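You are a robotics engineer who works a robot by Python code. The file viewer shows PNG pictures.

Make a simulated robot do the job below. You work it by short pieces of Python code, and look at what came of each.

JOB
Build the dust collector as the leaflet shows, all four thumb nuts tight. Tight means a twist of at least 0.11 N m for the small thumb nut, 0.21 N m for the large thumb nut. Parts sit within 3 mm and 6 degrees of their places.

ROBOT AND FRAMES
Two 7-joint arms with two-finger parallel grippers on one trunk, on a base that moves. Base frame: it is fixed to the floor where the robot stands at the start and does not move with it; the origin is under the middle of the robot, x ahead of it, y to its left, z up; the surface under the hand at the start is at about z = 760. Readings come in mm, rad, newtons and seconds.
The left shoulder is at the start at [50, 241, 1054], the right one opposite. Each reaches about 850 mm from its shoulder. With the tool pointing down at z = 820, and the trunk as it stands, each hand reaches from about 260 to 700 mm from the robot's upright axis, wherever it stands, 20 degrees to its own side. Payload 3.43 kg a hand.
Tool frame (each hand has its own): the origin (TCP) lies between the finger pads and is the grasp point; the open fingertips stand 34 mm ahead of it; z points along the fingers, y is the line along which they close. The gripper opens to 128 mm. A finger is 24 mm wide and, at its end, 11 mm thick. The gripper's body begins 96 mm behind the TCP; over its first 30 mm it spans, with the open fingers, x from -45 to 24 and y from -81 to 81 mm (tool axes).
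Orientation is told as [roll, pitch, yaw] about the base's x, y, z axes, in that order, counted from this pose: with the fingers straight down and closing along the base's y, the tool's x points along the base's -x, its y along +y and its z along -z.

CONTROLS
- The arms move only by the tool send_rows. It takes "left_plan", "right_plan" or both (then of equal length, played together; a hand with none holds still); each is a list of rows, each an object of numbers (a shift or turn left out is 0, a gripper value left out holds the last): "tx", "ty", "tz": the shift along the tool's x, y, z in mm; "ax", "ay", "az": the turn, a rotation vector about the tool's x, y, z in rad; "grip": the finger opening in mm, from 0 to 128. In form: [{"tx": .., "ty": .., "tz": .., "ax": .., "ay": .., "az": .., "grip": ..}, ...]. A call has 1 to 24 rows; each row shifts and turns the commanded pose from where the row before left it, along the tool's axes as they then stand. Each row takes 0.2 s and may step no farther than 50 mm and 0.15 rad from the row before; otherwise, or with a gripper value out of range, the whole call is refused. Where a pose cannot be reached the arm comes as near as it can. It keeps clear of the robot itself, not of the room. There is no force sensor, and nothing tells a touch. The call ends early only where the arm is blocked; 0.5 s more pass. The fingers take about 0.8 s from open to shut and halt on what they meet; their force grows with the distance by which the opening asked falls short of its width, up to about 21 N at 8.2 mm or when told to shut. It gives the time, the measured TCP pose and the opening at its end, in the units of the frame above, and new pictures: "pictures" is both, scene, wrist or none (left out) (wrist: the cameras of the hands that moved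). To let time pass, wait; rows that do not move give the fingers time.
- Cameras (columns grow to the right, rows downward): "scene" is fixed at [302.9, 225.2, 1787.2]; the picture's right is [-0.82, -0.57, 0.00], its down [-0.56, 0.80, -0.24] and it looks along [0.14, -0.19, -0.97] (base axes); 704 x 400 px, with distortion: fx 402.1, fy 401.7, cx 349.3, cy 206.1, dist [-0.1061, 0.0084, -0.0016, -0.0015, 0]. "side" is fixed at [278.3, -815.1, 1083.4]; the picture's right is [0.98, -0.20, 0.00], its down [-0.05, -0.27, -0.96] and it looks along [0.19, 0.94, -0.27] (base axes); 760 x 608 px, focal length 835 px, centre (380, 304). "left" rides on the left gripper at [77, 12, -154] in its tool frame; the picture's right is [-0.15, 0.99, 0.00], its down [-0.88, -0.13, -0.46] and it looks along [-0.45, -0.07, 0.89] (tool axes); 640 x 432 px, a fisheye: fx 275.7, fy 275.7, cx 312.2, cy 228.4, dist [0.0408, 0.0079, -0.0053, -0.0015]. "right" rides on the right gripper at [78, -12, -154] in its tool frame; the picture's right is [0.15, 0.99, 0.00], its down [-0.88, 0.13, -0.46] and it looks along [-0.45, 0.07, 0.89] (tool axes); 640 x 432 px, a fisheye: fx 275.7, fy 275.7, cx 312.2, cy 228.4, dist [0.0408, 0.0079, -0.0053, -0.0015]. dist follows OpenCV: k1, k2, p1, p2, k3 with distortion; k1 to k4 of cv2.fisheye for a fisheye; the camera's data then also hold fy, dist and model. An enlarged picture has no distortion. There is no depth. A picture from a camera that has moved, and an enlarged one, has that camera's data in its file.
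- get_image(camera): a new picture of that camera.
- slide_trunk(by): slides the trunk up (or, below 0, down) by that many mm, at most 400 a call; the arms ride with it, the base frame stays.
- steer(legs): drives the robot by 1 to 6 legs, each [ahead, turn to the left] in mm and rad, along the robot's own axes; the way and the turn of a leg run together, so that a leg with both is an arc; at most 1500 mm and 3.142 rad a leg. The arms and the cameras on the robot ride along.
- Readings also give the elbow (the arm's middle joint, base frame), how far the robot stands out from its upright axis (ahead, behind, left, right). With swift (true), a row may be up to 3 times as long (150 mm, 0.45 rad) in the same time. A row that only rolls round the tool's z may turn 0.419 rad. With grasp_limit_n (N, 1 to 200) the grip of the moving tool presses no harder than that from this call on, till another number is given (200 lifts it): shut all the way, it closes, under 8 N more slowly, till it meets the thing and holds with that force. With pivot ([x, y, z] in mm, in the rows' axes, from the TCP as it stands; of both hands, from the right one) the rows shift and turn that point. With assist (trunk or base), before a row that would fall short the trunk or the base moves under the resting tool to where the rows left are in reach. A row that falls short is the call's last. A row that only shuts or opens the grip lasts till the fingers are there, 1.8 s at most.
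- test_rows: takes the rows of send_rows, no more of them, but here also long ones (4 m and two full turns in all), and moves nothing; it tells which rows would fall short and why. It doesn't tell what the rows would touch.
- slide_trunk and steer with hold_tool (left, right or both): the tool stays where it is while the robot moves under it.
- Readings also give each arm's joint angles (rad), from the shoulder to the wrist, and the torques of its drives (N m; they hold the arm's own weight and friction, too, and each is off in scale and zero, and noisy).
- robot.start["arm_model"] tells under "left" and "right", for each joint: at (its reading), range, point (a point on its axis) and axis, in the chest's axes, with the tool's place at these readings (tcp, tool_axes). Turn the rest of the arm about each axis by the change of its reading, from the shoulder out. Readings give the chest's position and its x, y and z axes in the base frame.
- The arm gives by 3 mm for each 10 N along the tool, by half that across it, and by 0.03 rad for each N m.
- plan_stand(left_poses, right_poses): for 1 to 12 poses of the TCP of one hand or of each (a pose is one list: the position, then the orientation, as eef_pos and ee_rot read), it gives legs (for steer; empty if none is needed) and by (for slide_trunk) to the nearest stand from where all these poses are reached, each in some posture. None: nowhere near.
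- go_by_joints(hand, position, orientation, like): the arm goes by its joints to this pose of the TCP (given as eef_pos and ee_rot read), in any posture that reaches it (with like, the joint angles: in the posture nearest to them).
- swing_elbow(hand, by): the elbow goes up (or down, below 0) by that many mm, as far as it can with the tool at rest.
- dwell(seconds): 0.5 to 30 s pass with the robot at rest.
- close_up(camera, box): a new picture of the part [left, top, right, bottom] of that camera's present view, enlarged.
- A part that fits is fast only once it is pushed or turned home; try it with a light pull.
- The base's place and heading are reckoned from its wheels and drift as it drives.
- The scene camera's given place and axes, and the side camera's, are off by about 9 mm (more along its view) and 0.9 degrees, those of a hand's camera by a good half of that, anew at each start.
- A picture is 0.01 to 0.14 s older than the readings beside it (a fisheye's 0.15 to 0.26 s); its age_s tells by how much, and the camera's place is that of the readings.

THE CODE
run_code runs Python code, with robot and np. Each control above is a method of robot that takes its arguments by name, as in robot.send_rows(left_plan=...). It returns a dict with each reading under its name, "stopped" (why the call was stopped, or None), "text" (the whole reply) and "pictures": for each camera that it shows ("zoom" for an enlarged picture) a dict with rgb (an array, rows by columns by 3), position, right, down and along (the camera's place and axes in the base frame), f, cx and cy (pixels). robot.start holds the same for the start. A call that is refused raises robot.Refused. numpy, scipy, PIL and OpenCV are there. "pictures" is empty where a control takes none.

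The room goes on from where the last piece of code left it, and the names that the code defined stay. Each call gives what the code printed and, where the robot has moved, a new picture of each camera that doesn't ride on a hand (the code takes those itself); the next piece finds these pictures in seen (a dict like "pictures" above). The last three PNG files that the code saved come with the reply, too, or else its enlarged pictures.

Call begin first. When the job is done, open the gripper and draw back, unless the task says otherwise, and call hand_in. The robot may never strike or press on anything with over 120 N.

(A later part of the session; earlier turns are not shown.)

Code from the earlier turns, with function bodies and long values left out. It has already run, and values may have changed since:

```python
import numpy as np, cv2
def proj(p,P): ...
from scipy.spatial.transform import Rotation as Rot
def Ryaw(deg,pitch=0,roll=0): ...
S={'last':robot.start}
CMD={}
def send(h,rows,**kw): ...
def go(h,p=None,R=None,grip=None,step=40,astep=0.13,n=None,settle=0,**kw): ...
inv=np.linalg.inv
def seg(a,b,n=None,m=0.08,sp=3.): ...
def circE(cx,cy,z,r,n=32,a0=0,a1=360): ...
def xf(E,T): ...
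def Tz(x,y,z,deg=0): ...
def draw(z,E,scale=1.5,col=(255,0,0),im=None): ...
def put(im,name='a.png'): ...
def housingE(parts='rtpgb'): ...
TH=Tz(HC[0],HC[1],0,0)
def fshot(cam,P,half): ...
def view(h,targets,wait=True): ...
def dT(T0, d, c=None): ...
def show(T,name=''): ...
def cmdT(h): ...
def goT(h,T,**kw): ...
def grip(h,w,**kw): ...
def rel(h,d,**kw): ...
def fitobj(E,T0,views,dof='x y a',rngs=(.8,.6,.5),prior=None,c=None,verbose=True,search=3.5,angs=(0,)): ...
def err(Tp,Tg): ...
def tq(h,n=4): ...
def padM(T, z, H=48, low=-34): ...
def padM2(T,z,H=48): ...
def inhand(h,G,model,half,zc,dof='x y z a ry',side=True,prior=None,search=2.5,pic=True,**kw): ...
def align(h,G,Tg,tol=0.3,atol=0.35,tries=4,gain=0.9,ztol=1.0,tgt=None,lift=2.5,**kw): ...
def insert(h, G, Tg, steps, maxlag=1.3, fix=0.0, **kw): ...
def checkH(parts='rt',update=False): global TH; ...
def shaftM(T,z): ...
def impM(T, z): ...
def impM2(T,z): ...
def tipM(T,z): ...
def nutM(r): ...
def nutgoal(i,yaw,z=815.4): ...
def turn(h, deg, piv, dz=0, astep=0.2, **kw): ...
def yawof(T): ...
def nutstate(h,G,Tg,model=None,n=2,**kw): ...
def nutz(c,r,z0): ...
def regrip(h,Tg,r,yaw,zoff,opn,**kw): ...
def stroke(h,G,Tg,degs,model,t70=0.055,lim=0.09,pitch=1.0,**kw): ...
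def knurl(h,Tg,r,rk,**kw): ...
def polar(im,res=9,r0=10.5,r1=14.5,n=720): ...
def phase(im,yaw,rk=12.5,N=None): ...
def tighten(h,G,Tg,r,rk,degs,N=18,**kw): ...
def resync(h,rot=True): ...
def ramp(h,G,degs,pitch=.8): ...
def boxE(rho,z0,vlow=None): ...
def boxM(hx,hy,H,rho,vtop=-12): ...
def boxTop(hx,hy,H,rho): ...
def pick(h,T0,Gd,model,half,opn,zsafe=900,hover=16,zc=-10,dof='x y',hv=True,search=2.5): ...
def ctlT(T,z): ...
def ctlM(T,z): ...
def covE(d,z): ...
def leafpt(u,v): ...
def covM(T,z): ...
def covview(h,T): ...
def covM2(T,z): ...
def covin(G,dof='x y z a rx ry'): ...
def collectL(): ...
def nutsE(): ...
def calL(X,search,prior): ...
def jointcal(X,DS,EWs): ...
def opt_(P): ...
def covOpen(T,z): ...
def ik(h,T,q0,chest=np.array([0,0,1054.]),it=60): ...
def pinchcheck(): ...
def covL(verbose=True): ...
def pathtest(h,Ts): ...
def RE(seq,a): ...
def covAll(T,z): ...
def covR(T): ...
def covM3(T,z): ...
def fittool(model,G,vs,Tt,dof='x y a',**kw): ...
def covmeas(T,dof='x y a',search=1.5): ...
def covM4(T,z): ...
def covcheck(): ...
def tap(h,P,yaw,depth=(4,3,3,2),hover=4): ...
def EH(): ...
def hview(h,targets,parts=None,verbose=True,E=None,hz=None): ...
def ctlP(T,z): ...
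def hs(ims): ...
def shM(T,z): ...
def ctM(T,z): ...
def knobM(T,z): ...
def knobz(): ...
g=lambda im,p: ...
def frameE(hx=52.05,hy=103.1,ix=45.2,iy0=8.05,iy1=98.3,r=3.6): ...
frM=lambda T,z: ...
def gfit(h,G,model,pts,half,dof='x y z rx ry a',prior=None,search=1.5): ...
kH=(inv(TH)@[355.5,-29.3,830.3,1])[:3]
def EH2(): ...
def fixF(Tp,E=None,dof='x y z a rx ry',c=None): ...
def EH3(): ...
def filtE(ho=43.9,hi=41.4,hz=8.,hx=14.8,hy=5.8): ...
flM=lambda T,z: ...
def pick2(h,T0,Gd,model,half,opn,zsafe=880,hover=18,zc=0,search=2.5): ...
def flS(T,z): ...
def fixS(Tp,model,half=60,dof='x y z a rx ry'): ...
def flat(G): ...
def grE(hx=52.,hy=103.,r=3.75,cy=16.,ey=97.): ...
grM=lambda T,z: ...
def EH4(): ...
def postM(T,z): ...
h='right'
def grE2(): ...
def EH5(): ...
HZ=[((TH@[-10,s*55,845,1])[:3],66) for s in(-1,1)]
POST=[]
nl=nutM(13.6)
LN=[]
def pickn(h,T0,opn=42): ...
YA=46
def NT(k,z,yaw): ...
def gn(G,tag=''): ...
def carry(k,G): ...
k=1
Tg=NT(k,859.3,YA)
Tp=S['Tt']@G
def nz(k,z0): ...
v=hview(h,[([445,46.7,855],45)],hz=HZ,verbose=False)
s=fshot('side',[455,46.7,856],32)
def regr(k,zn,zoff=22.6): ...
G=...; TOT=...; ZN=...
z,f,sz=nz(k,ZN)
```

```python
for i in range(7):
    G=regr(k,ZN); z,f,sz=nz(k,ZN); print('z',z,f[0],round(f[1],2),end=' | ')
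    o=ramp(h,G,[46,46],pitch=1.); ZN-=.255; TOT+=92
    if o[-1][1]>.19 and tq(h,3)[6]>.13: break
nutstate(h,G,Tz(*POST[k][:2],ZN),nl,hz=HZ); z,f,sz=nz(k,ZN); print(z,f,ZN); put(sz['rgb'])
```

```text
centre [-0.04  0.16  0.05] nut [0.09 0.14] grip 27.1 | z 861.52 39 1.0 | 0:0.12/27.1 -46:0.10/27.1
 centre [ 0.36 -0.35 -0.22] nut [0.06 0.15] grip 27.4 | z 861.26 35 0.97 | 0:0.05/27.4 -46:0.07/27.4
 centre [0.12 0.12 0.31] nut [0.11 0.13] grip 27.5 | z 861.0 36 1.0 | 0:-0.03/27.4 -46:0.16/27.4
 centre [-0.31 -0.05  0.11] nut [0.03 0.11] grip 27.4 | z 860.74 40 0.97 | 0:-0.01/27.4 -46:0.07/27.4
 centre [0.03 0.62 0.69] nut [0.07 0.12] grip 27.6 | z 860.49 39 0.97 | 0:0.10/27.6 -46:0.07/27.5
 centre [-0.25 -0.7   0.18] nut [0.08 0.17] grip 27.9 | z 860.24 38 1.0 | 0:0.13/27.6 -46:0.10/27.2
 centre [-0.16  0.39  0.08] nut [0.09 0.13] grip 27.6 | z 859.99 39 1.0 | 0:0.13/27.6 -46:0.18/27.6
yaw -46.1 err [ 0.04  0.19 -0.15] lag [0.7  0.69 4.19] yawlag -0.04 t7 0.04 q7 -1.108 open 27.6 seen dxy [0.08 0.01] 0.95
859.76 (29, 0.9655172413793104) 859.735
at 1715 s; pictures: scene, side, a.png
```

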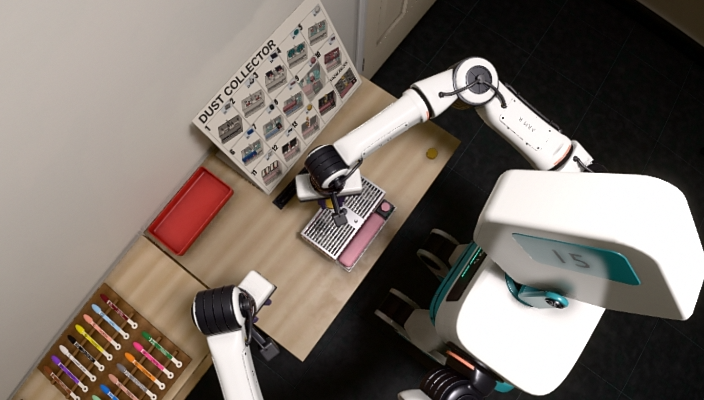

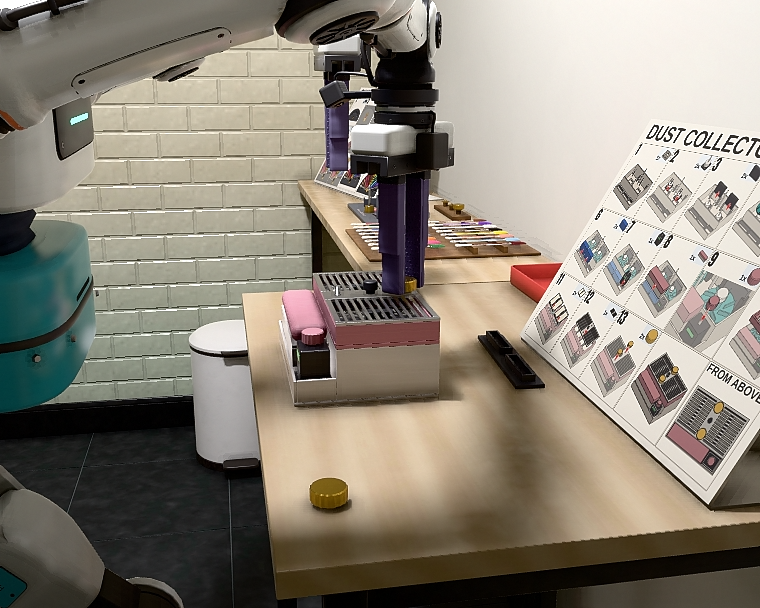

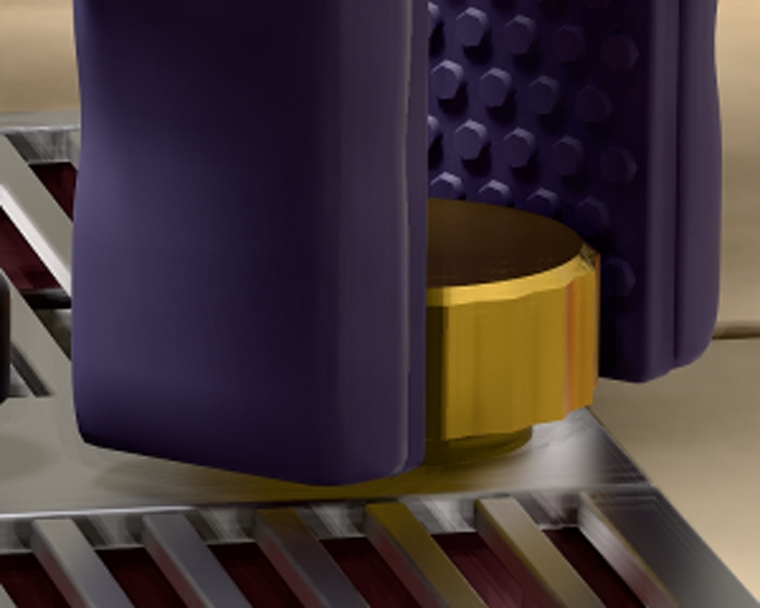

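```python
def ramp2(G,degs,n=2):
    out=[]
    for d in degs:
        rr=turn(h,d,G[:3,3],dz=d/360); S['cyaw']-=d; out.append((S['cyaw'],rr[h+'_joint torques'][6],tq(h,n)[6],rr[h+'_opening']))
    print(' '.join('%d:%.2f(%.2f)/%.1f'%o for o in out)); return out
for i in range(3):
    G=regr(k,ZN); z,f,sz=nz(k,ZN); print('z',z,f[0],round(f[1],2)); ZN=z
    o=ramp2(G,[23]*4); ZN-=.255
    if np.mean([x[2] for x in o[-2:]])>.16: break
nutstate(h,G,Tz(*POST[k][:2],ZN),nl,hz=HZ); z,f,sz=nz(k,ZN); print(z,f,ZN); put(sz['rgb'])
def chkH():
    vs=[fshot('side',(TH@[-20,-103,795,1])[:3],75),fshot('scene',(TH@[-50,70,820,1])[:3],70),fshot('scene',(TH@[-50,-70,820,1])[:3],70)]
    E=np.vstack([housingE('t'),circE(kH[0],kH[1],830.3,10.07,32),seg([52,-103,765],[52,-103,815],10),seg([-94,-103,763],[-94,-103,786],6),seg([-50,-103,818.3],[50,-103,818.3],10)])
    T=fitobj(E,TH,vs,'x y a',verbose=False,angs=(-2,-1,0,1,2),c=np.r_[POST[k][:2],0]); print('housing moved',np.round(err(T,TH),2)[[0,1,5]],S['fit']); return T
T=chkH()
```

```text
centre [-0.56 -0.08 -0.14] nut [0.06 0.14] grip 27.8 | z 859.75 37 1.0
23:0.15(0.06)/27.3 0:0.10(0.08)/27.3 -23:0.12(0.09)/27.3 -46:0.12(0.11)/27.6
 centre [-0.08  0.31  0.66] nut [0.12 0.17] grip 27.6 | z 859.52 38 0.95
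23:0.13(0.01)/27.6 0:0.22(0.14)/27.5 -23:0.20(0.08)/27.2 -46:0.26(0.17)/27.2
 centre [-0.09  0.19  0.49] nut [0.1  0.16] grip 27.3 | z 859.35 37 1.0
23:0.31(0.17)/27.4 0:0.36(0.20)/27.4 -23:0.27(0.17)/27.8 -46:0.21(0.11)/28.2
yaw -45.8 err [-0.33  0.61 -0.28] lag [0.23 2.47 5.53] yawlag 0.16 t7 0.055 q7 -1.115 open 27.9 seen dxy [ 0.6  -0.49] 0.98
859.27 (31, 0.9032258064516129) 859.095
housing moved [-0.08 -0.16  0.02] (207, 0.6376811594202898)
at 1760 s; pictures: scene, side, a.png
```

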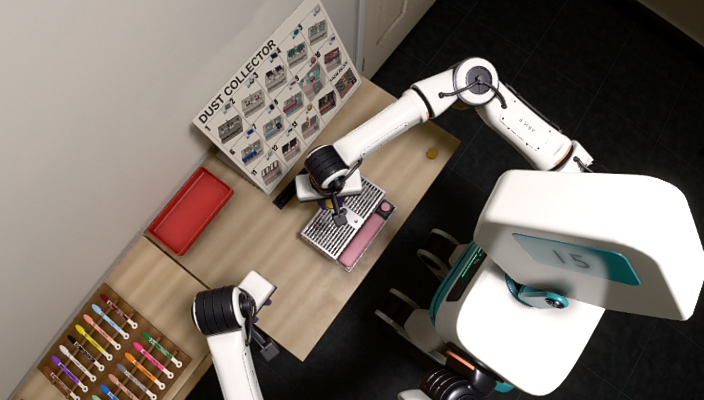

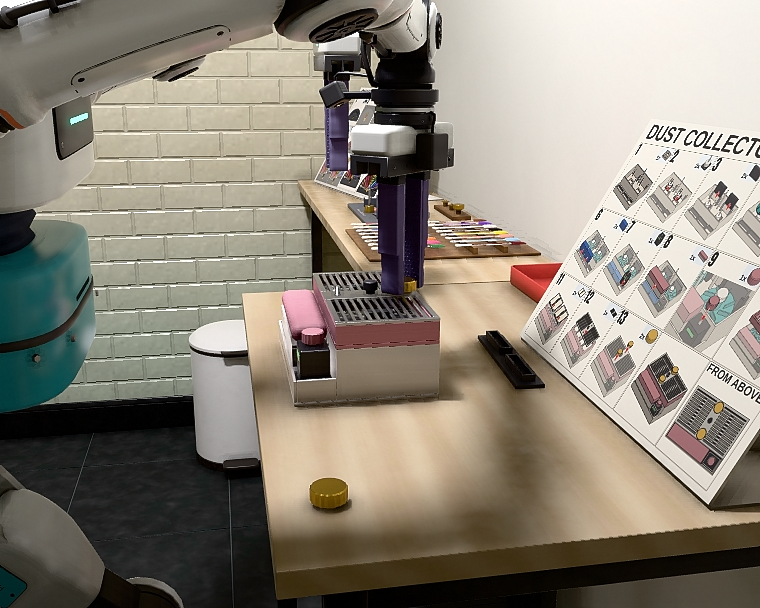

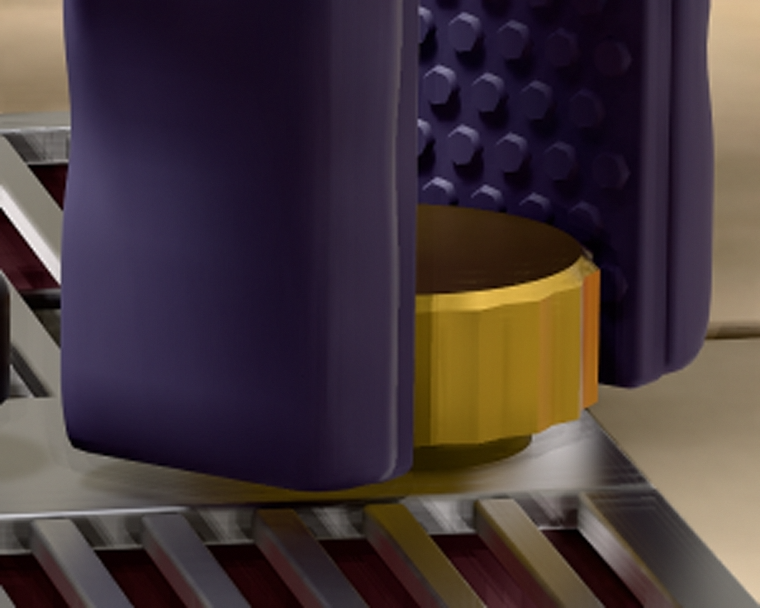

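```python
ZN=859.27
G=regr(k,ZN); print()
Tg=Tz(*POST[k][:2],ZN)
im,Tn=knurl(h,Tg,13.6,15,hz=HZ); print([ (N,np.round(phase(im,yawof(S['Tt']),14.4,N)[1][2],1)) for N in (16,17,18,19,20,22,24)])
put(im,'b.png')
```

```text
 centre [0.41 0.12 0.61] nut [0.1  0.11] grip 28.1 | 
[(16, np.float64(2.5)), (17, np.float64(3.0)), (18, np.float64(3.3)), (19, np.float64(3.3)), (20, np.float64(3.0)), (22, np.float64(1.9)), (24, np.float64(0.8))]
at 1766 s; pictures: scene, side, b.png
```

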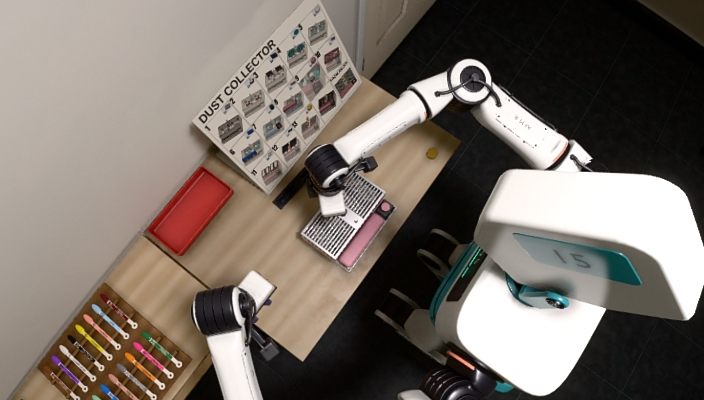

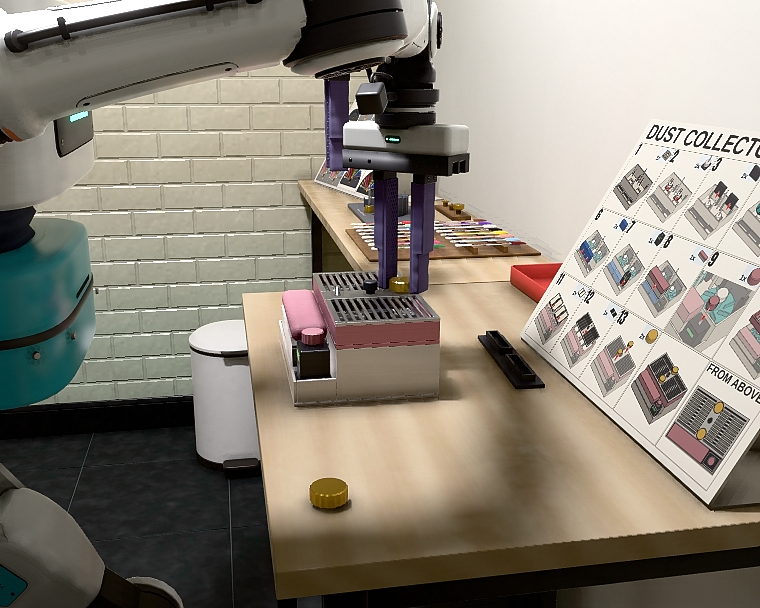

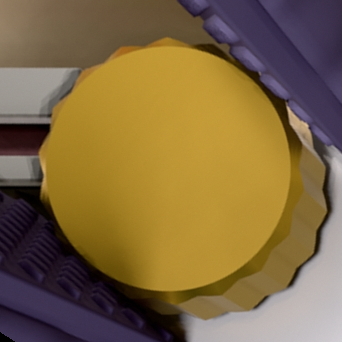

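```python
def strip(k,zn):
    c=POST[k]; s=fshot('side',[c[0],c[1],zn-6],19)
    a0=np.arctan2(*(s['position'][:2]-c[:2])[::-1]); a=a0+np.radians(np.arange(-75,75,.15)); zz=zn+np.arange(1,-13,-.12)
    P=np.stack([c[0]+14.7*np.cos(a)[None]+0*zz[:,None],c[1]+14.7*np.sin(a)[None]+0*zz[:,None],zz[:,None]+0*a[None]],-1)
    u=proj(s,P.reshape(-1,3)).reshape(len(zz),len(a),2).astype(np.float32); im=cv2.remap(s['rgb'],u[...,0],u[...,1],cv2.INTER_CUBIC)
    im=g(im,.7).copy()
    for d in range(-70,75,10): x=int((d+75)/.15); cv2.line(im,(x,0),(x,7),(255,0,0),1)
    return im
def fine(G,degs):
    out=[]
    for d in degs:
        rr=turn(h,d,G[:3,3]); S['cyaw']-=d; out.append((S['cyaw'],rr[h+'_joint torques'][6],rr[h+'_opening']))
    print(' '.join('%d:%.2f/%.1f'%o for o in out)); return out
ST=[strip(k,ZN)]; LOG=[]
for i in range(2):
    LOG+=fine(G,[7.6667]*12); S['cyaw']=-46
    G=regr(k,ZN); print(nz(k,ZN)[:2]); ST.append(strip(k,ZN))
T=chkH(); put(np.vstack(ST))
```

```text
38:0.15/27.9 30:0.19/27.3 22:0.34/27.0 15:0.38/27.7 7:0.33/28.2 0:0.28/28.0 -7:0.15/28.2 -15:0.11/27.7 -23:0.28/27.1 -30:0.24/27.5 -38:0.31/28.3 -46:0.26/28.4
 centre [0.08 0.03 0.5 ] nut [0.07 0.09] grip 28.2 | (np.float64(859.24), (40, 1.0))
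38:0.27/28.5 30:0.15/28.0 22:0.24/27.5 15:0.25/27.4 7:0.37/27.5 0:0.30/28.3 -7:0.26/28.4 -15:0.11/27.8 -23:0.27/27.3 -30:0.30/27.4 -38:0.34/27.9 -46:0.25/28.1
 centre [-0.07  0.25  0.55] nut [0.07 0.1 ] grip 27.8 | (np.float64(859.24), (41, 1.0))
housing moved [-0.06 -0.15  0.01] (206, 0.6262135922330098)
at 1789 s; pictures: scene, side, a.png
```

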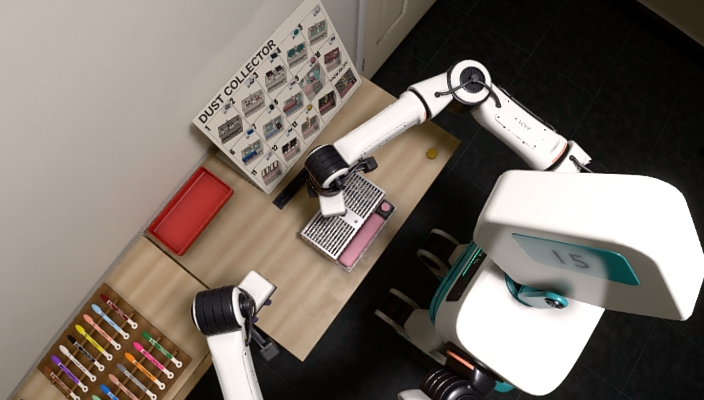

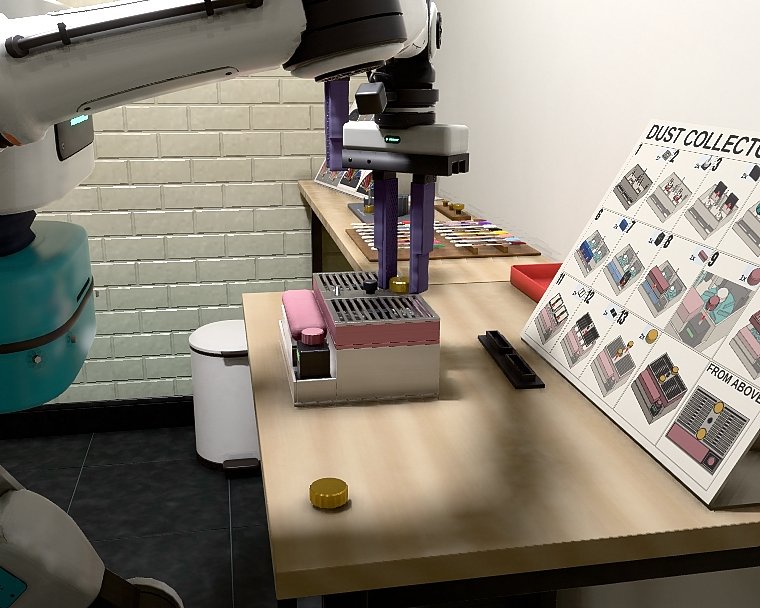

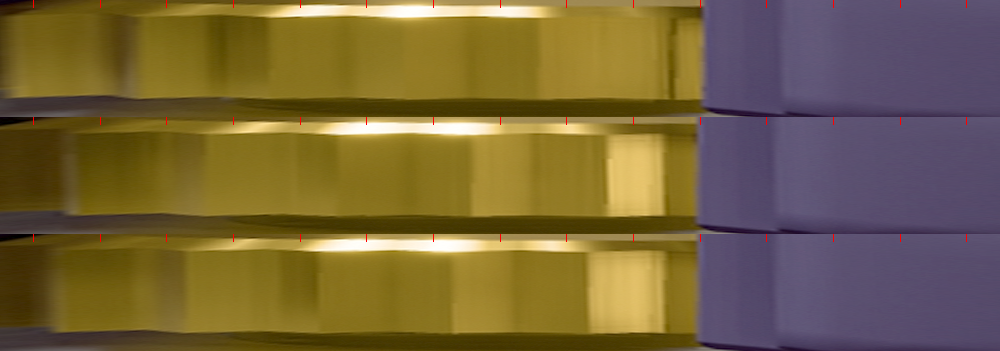

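```python
def roll(deg,n):
    r=send(h,[{'az':float(np.radians(deg)/n)}]*n); p,R=CMD[h]; CMD[h]=(p,R@Rot.from_euler('z',deg,degrees=True).as_matrix()); S['cyaw']-=deg; return r
print(round(yawof(cmdT(h)),1))
ST=ST[-1:]
for n in (11,6):
    r=roll(92,n); print('t7',r[h+'_joint torques'][6],r[h+'_opening'],round(yawof(cmdT(h)),1),np.round(r['right_ee_rot'],2) if 'right_ee_rot' in r else '')
    G=regr(k,ZN); print(nz(k,ZN)[:2]); ST.append(strip(k,ZN))
T=chkH(); put(np.vstack(ST))
```

```text
46.0
t7 0.33 28.2 -46.0 [-0.   -0.   -0.79]
 centre [0.08 0.06 0.18] nut [0.08 0.11] grip 28.4 | (np.float64(859.24), (42, 0.9523809523809523))
t7 0.31 28.4 -46.0 [-0.   -0.   -0.79]
 centre [ 0.25 -0.02  0.17] nut [0.09 0.13] grip 27.9 | (np.float64(859.23), (38, 1.0))
housing moved [-0.06 -0.15 -0.01] (207, 0.6183574879227053)
at 1804 s; pictures: scene, side, a.png
```

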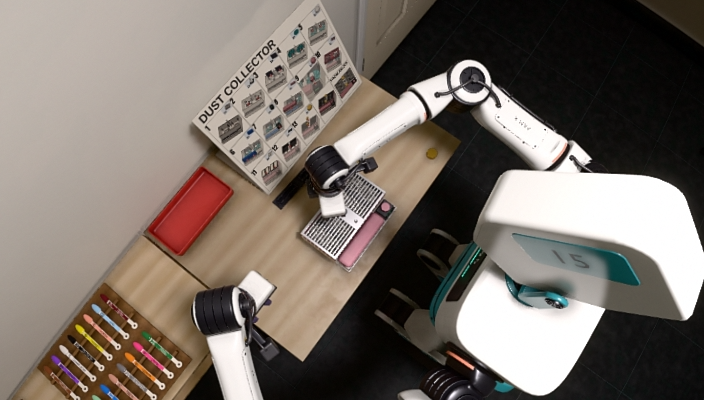

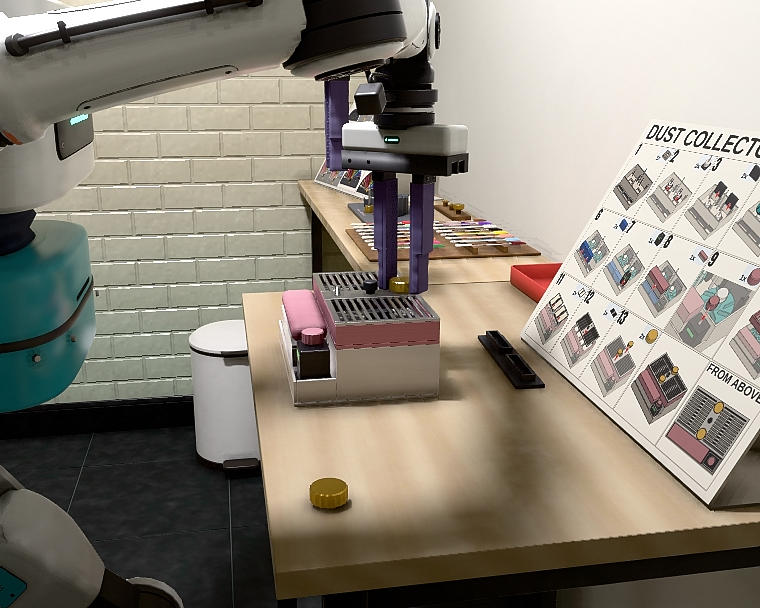

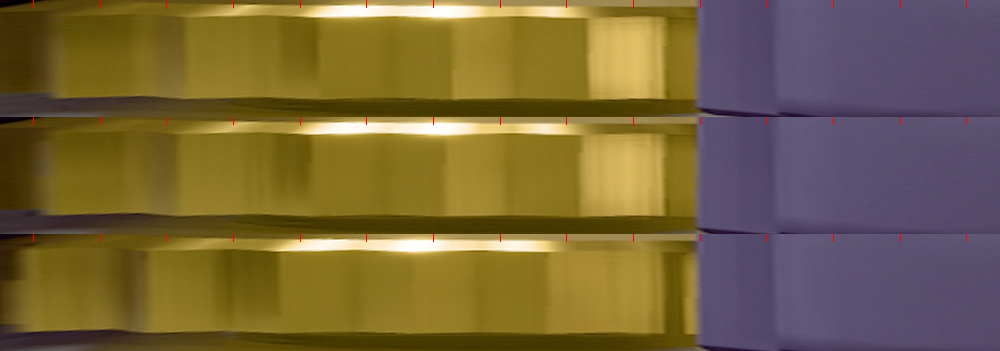

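```python
ST=ST[-1:]
for n in (4,4):
    r=roll(92,n); print('t7',r[h+'_joint torques'][6],r[h+'_opening'])
    G=regr(k,ZN); print(nz(k,ZN)[:2]); ST.append(strip(k,ZN))
T=chkH(); put(np.vstack(ST))
grip(h,38); rel(h,[0,0,45],step=10); print(nz(k,ZN)[:2])
```

```text
t7 0.32 28.0
 centre [-0.13 -0.28 -0.06] nut [0.09 0.11] grip 28.0 | (np.float64(859.22), (38, 1.0))
t7 0.26 27.8
 centre [0.07 0.19 0.3 ] nut [0.06 0.07] grip 27.4 | (np.float64(859.2), (38, 1.0))
housing moved [ 0.11 -0.17 -0.06] (206, 0.6456310679611651)
(np.float64(859.19), (61, 1.0))
at 1821 s; pictures: scene, side, a.png
```

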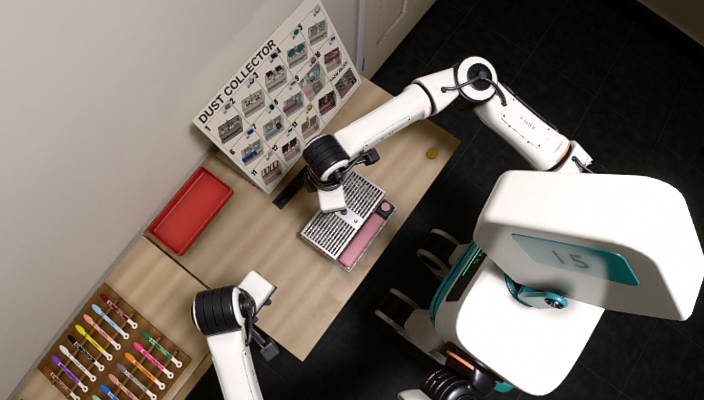

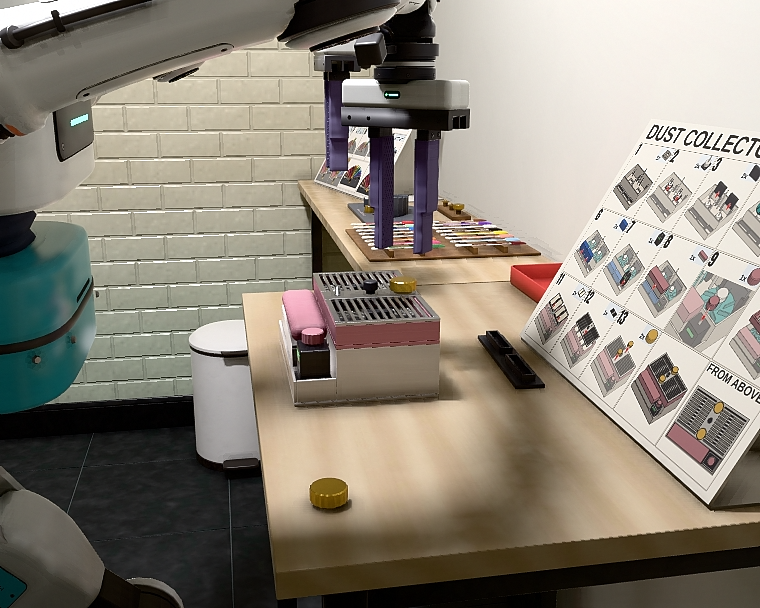

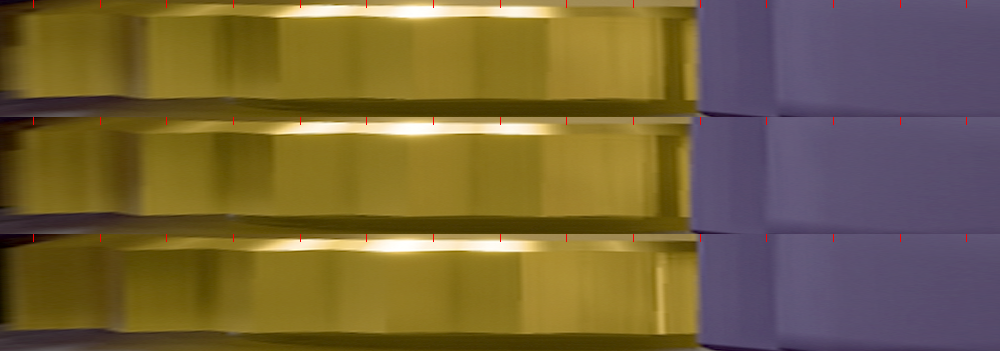

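```python
REF1=strip(1,859.2)
hview(h,[],hz=HZ); resync(h)
go(h,[440,-60,940],Ryaw(25),step=30); go(h,[370,-220,900],Ryaw(0),grip=42,step=30)
p=LN[1][:3,3]
T=fitobj(nl,Tz(*p),[fshot('side',p,24),fshot('scene',p,30)],'x y z',search=1,prior=dict(z=.7)); show(T); 
G=pickn(h,LN[1])
rel(h,[0,0,6],step=3); z0=gn(G,'lift')
robot.dwell(seconds=2); gn(G,'wait')
rel(h,[30,45,0],step=10); gn(G,'slow')
go(h,CMD[h][0]+[20,40,0],Ryaw(46),step=15,astep=.08); z1=gn(G,'turn')
put(z1['rgb'])
```

```text
tool [463.01  47.6  926.71] [-0.18  0.14 46.41]
  reading err [-0.08 -0.82 -0.57] cmd err [ 0.24 -3.49 -5.5 ] (143, 0.6923076923076923)
{'x': -0.0, 'y': 0.0, 'z': -0.01} n 124 inl 0.82
 [ 342.86 -243.44  773.22] [0. 0. 0.]
 dz 18 err [-0.05 -1.05  1.14 -0.3   0.11 -0.  ] 64 1.0
 dz 4 err [-0.05 -1.16 -0.09 -0.26  0.14  0.  ] 64 1.0
 dz 0 err [-0.01  0.32  0.42 -0.29  0.09 -0.01] 64 1.0
grip 28.2
G [ 0.02  0.14 22.66]
lift open 28.2 G [ 0.02  0.1  22.75] tilt [ 0.3 -0.1] (64, 1.0)
wait open 28.2 G [ 0.03  0.1  22.75] tilt [ 0.3 -0.1] (64, 1.0)
slow open 28.2 G [-0.03  0.08 22.9 ] tilt [ 0.2 -0.1] (64, 0.953125)
turn open 28.2 G [ 0.    0.14 22.67] tilt [ 0.4 -0. ] (64, 0.890625)
at 1841 s; pictures: scene, side, a.png
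```

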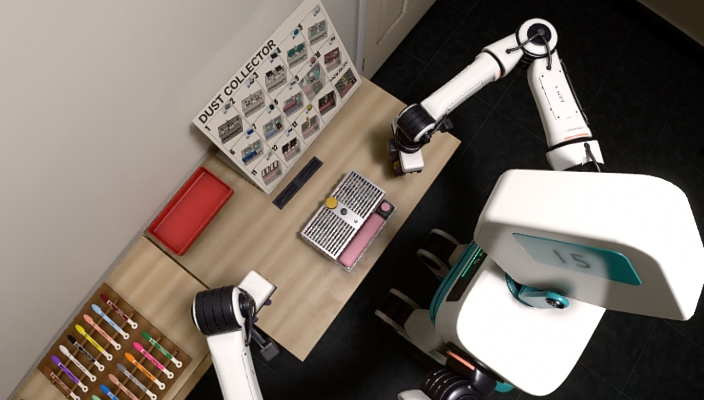

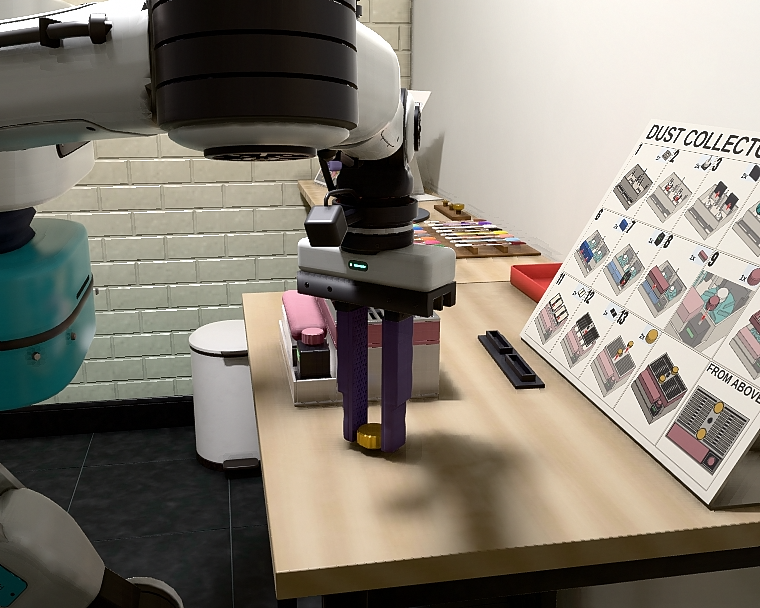

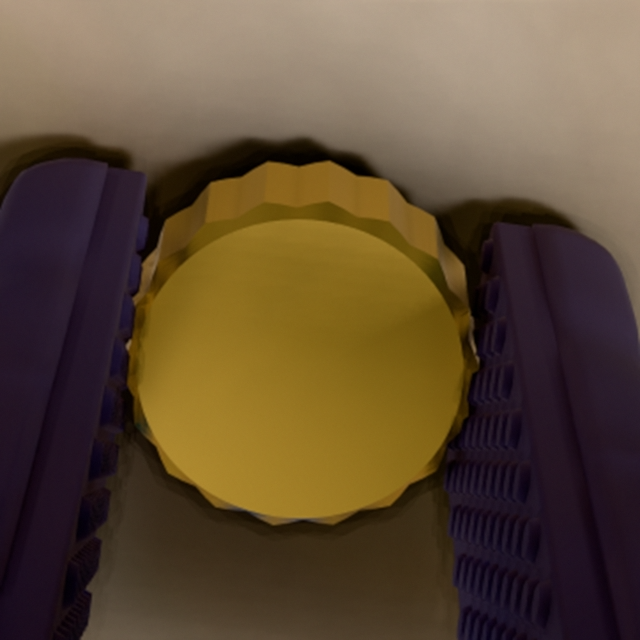

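```python
v=view(h,[((cmdT(h)@G)[:3,3],26)]); Tp=S['Tt']@G; show(Tp)
rel(h,[0,0,-(Tp[2,3]-773.2)-.3],step=2); grip(h,40); rel(h,[0,0,22],step=6)
p=np.r_[Tp[:2,3],773.2]
v=view(h,[(p,26)]); T=fitobj(nl,Tz(*p),v,'x y',search=3); 
T0=Tz(*T[:3,3],23)
G=pickn(h,T0)
G[:3,:3]=Ryaw(0).T
rel(h,[0,0,6],step=3); z0=gn(G,'lift'); put(z0['rgb'])
```

```text
[ 394.47 -157.03  777.84] [ 0.16  0.   45.83]
{'x': 0.08, 'y': -0.0} n 64 inl 0.94
 dz 18 err [ 0.22 -0.77  0.72 -0.01 -0.03  0.07] 64 1.0
 dz 4 err [-0.33  0.01  0.08  0.04 -0.03  0.06] 64 1.0
 dz 0 err [ 0.45 -0.85  0.12 -0.01  0.01  0.08] 64 1.0
 dz 0 err [-0.27  0.04  0.23  0.01  0.02  0.11] 64 1.0
grip 27.1
G [ 0.83  0.11 22.33]
lift open 27.1 G [ 0.81  0.1  22.39] tilt [-0.1  0.2] (64, 0.9375)
at 1855 s; pictures: scene, side, a.png
```

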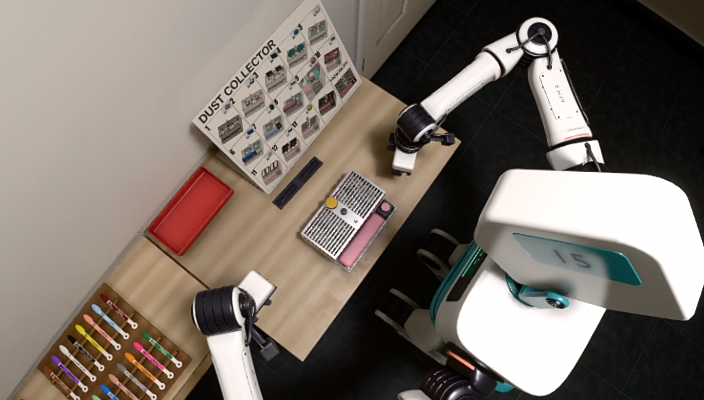

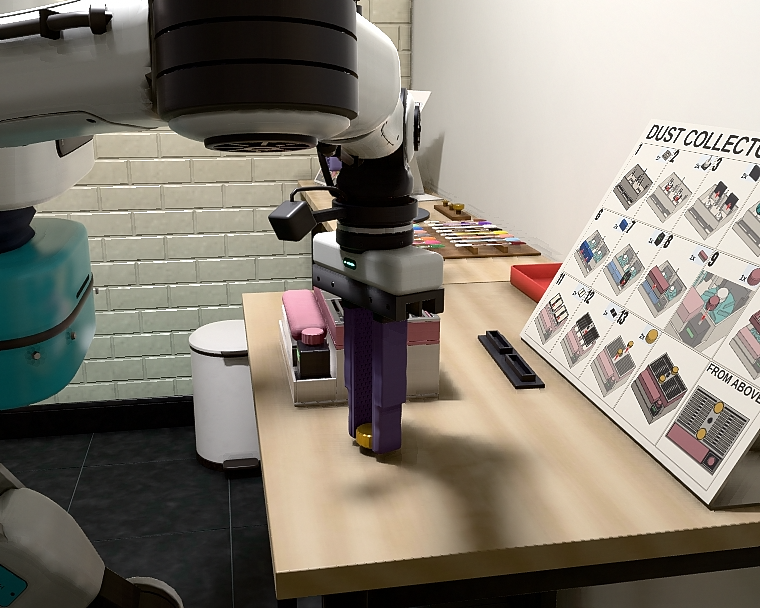

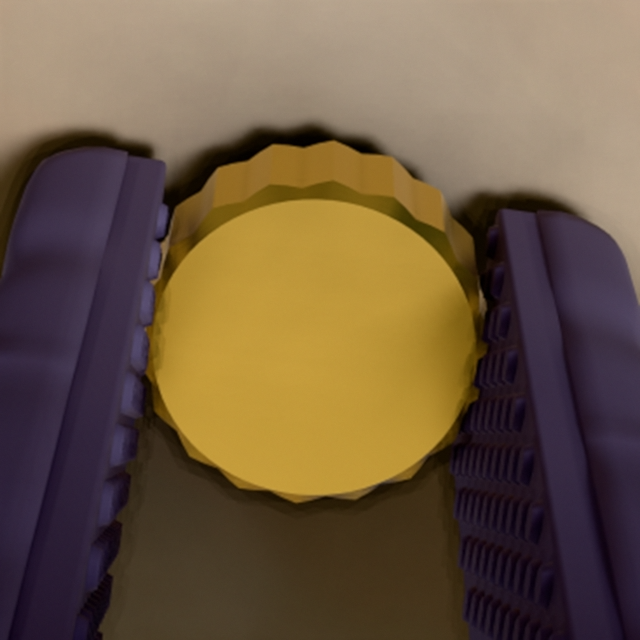

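```python
G[:3,3]=[.8,.1,22.38]; k=0
z=CMD[h][0][2]
go(h,[400,-105,z],Ryaw(YA),step=12,astep=.08); gn(G,'low'); assert S['last'][h+'_opening']>25
go(h,[400,-105,850],step=8); gn(G,'mid'); assert S['last'][h+'_opening']>25
go(h,[400,-105,905],step=8); gn(G,'up'); assert S['last'][h+'_opening']>25
go(h,[425,40,908],step=8); gn(G,'over'); assert S['last'][h+'_opening']>25
v=hview(h,[(POST[0]+[0,0,-5],18)],hz=HZ); resync(h)
vv=[fshot('side',POST[0]+[0,0,-5],16),v[0]]
T=fitobj(postM,Tz(*POST[0]),vv,'x y z',search=.6,rngs=(.6,.5,.4),prior=dict(z=.2)); show(T,'post'); print(POST[0])
put(hs([draw(z,xf(postM(T,z),T),.8) for z in vv]))
```

```text
low open 27.1 G [ 0.83  0.16 22.1 ] tilt [ 0.7 -0.3] (61, 0.8360655737704918)
mid open 27.1 G [ 0.76  0.13 22.51] tilt [-0.  0.] (64, 1.0)
up open 27.1 G [ 0.83  0.15 22.24] tilt [-0.  0.] (64, 0.953125)
over open 27.1 G [ 0.73  0.14 22.57] tilt [ 0.1 -0.1] (64, 0.890625)
tool [425.81  39.62 909.01] [ 0.   -0.07 45.99]
  reading err [ 0.11 -0.08  0.68] cmd err [-0.81  0.38 -1.01] (139, 0.8057553956834532)
{'x': 0.04, 'y': -0.05, 'z': 0.02} n 33 inl 0.94
post [391.03  46.8  855.93] [0. 0. 0.]
[390.99259445  46.851304   855.90675858]
at 1867 s; pictures: scene, side, a.png
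```

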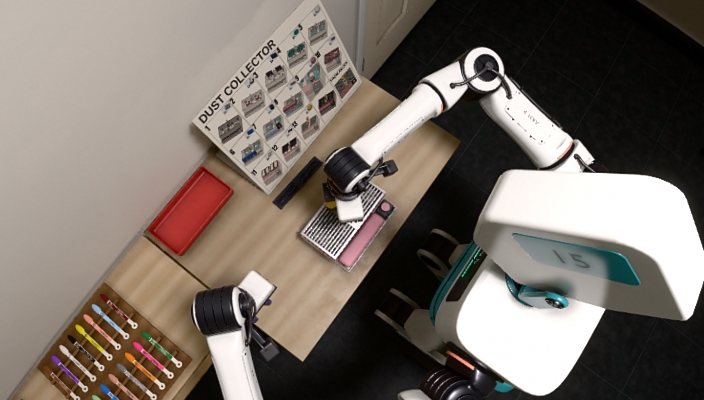

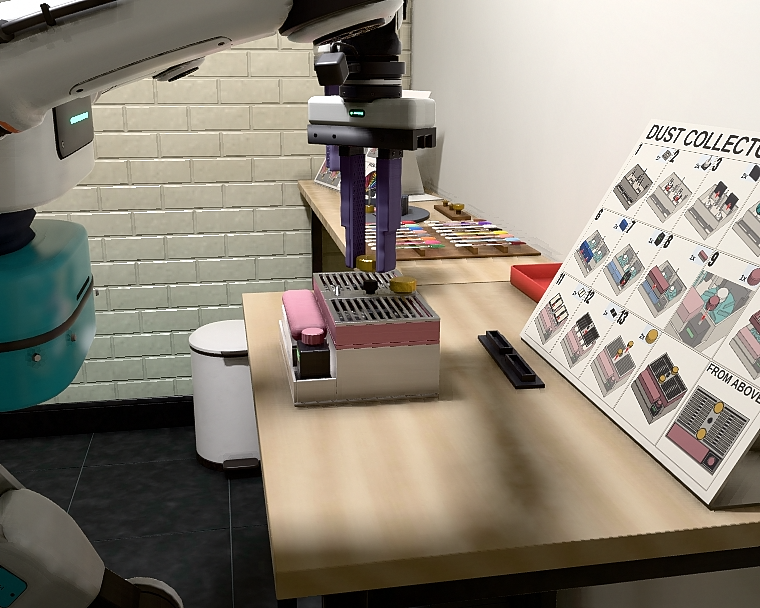

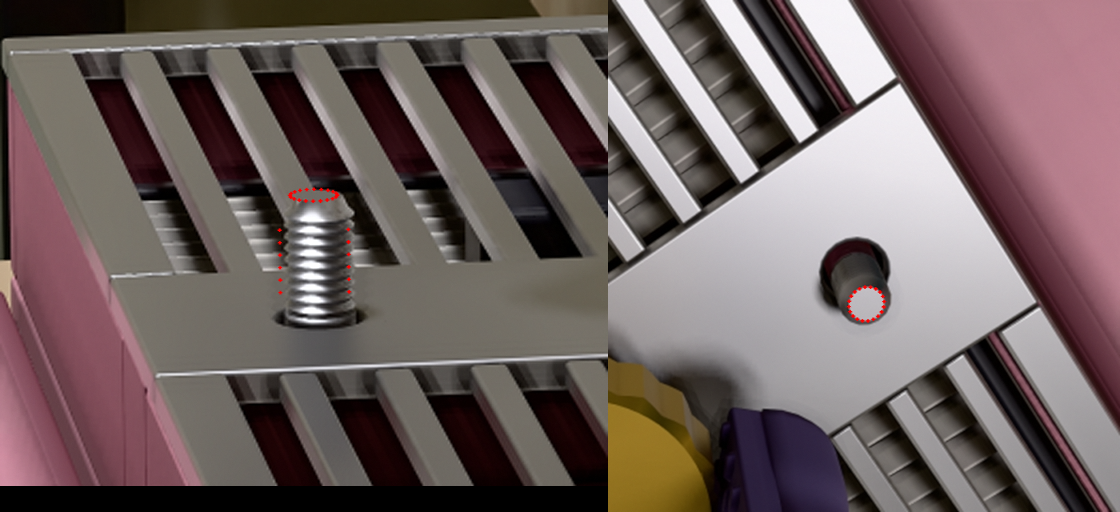

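```python
Tg=NT(k,859.3,YA)
goT(h,NT(k,882,YA)@inv(G),step=8); goT(h,dT(Tg,dict(z=15))@inv(G),step=4)
v,e=align(h,G,dT(Tg,dict(z=14)),tol=.3,atol=.45,tries=4,gain=.5,hz=HZ,ztol=1.3)
e,c=insert(h,G,Tg,[2.5,2,2,2,1.5,1.5,1.5,1.5],maxlag=1.8,fix=.3,hz=HZ)
z,f,sz=nz(k,859.3+e[2]+.3); print(z,f)
if c and abs(z-863.3)<.7:
    S['cyaw']=YA; o=ramp(h,G,[23,23,23,23],pitch=1.); nutstate(h,G,Tg,nl,hz=HZ); z,f,sz2=nz(k,z-.25); print(z,f); put(hs([sz['rgb'],sz2['rgb']]))
else: put(sz['rgb'])
```

```text
err [-0.57  0.68  1.3   0.03 -0.07 -0.11] 103 0.71
 err [ 0.41 -0.31 -0.17  0.07 -0.05 -0.12] 109 0.74
 err [ 0.28 -0.47  0.31  0.07 -0.05 -0.06] 115 0.74
 err [-0.06 -0.09  0.04  0.05 -0.08 -0.05] 114 0.82
err [ 0.14 -0.07 11.31  0.05 -0.05 -0.02] lag -0.23 F [-2.8 -3.8 -0.8] open 27.1 0.81
err [-0.24  0.66  9.04  0.04 -0.13 -0.02] lag -0.51 F [ 0.5 -1.9  0.3] open 27.1 0.81
err [-0.01  0.68  7.21  0.08 -0.05 -0.04] lag -0.33 F [0.3 0.1 0.3] open 27.1 0.75
err [ 0.1  -0.14  5.37  0.01 -0.06 -0.04] lag -0.18 F [-0.8 -1.1  0.3] open 27.1 0.74
err [ 0.18  0.14  3.82  0.11 -0.07 -0.01] lag -0.23 F [2.5 2.3 1. ] open 27.1 0.8
err [ 0.23  0.16  3.86  0.08 -0.04 -0.06] lag 1.31 F [ 0.6 -0.2  4.9] open 27.1 0.74
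err [ 0.31  0.16  3.76  0.09 -0.06 -0.07] lag 2.71 F [-1.7 -2.9  9.5] open 27.1 0.73
contact
863.43 (42, 0.9523809523809523)
23:0.04/27.1 0:0.11/27.1 -23:0.12/27.1 -46:0.14/27.3
yaw -46.1 err [0.17 0.14 3.31] lag [-0.09  0.88  2.94] yawlag -0.07 t7 0.065 q7 -0.902 open 27.3 seen dxy [ 0.07 -0.03] 1.0
863.17 (31, 1.0)
at 1893 s; pictures: scene, side, a.png
```

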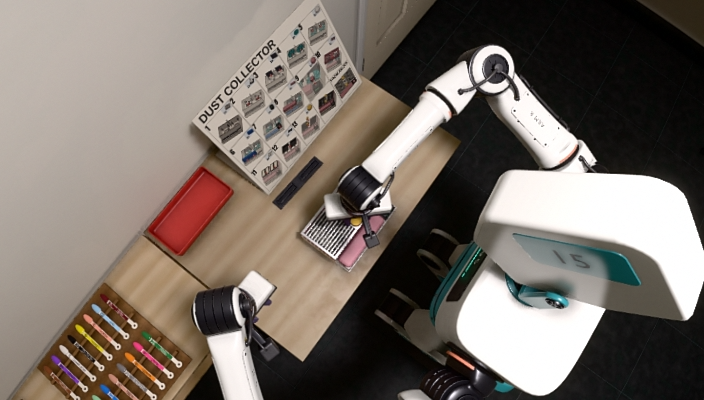

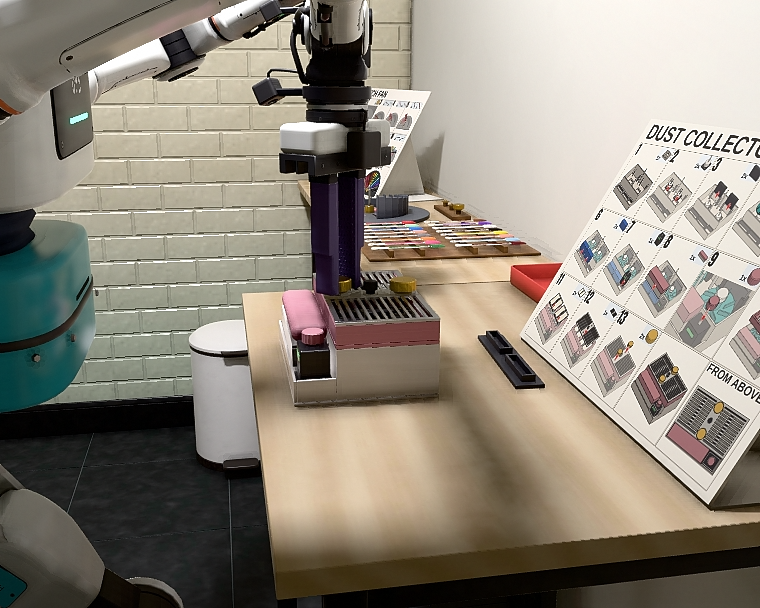

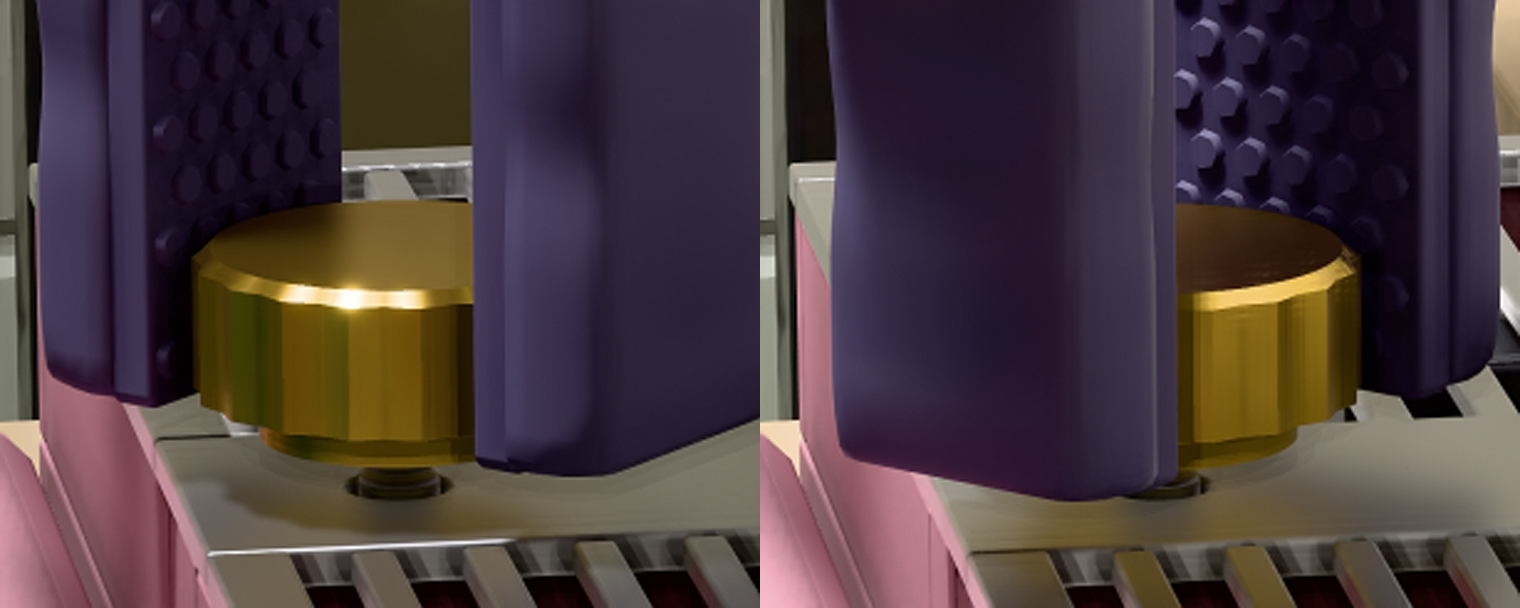

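```python
ZN=863.17
rel(h,[0,0,2.8],n=2)
for i in range(13):
    G=regr(k,ZN); z,f,sz=nz(k,ZN); print('z',z,f[0],round(f[1],2),end=' | ')
    if abs(z-ZN)>.3: print('unexpected height'); break
    o=ramp(h,G,[46,46],pitch=1.); ZN-=.255
    if o[-1][1]>.19 and tq(h,3)[6]>.13: break
nutstate(h,G,Tz(*POST[k][:2],ZN),nl,hz=HZ); z,f,sz=nz(k,ZN); print(z,f,ZN); put(sz['rgb'])
```

```text
centre [-0.19  0.03 -0.4 ] nut [0.16 0.15] grip 27.3 | z 863.18 40 0.95 | 0:0.11/27.3 -46:0.12/27.3
 centre [-0.19  0.1   0.05] nut [0.13 0.16] grip 27.5 | z 862.95 43 0.93 | 0:0.11/27.5 -46:0.07/27.5
 centre [ 0.2  -0.21  0.21] nut [0.23 0.17] grip 27.7 | z 862.69 42 0.93 | 0:0.04/27.7 -46:0.13/27.3
 centre [ 0.3  -0.11  0.42] nut [0.2  0.26] grip 28.0 | z 862.42 43 1.0 | 0:0.09/28.0 -46:0.08/27.9
 centre [-0.29  0.3  -0.23] nut [0.24 0.2 ] grip 27.7 | z 862.16 38 0.97 | 0:0.13/27.7 -46:0.10/27.7
 centre [-0.24 -0.06 -0.02] nut [0.26 0.21] grip 27.8 | z 861.93 43 0.95 | 0:0.06/27.7 -46:0.10/27.7
 centre [-0.38  0.27  0.07] nut [0.27 0.13] grip 28.1 | z 861.67 39 0.97 | 0:0.08/28.1 -46:0.14/28.1
 centre [-0.17 -0.01  0.66] nut [0.18 0.2 ] grip 28.3 | z 861.41 40 0.97 | 0:0.10/28.3 -46:0.12/28.3
 centre [-0.29  0.27  0.04] nut [0.16 0.21] grip 28.1 | z 861.15 39 1.0 | 0:0.12/28.2 -46:0.07/28.2
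 centre [ 0.24  0.15 -0.11] nut [0.16 0.22] grip 28.3 | z 860.9 42 0.93 | 0:0.14/28.3 -46:0.13/28.3
 centre [ 0.3  -0.25  0.31] nut [0.19 0.15] grip 28.1 | z 860.66 44 0.95 | 0:0.12/28.1 -46:0.10/28.1
 centre [-0.08 -0.29  0.29] nut [0.22 0.16] grip 27.8 | z 860.39 41 0.98 | 0:0.10/27.8 -46:0.14/27.8
 centre [ 0.12 -0.41  0.68] nut [0.21 0.18] grip 28.1 | z 860.12 41 0.95 | 0:0.10/28.1 -46:0.09/28.1
yaw -46.1 err [ 0.05 -0.01 -0.04] lag [-0.22 -0.6   3.01] yawlag -0.07 t7 0.02 q7 -0.881 open 28.1 seen dxy [0.03 0.14] 1.0
859.86 (30, 0.9666666666666667) 859.855
at 2008 s; pictures: scene, side, a.png
```

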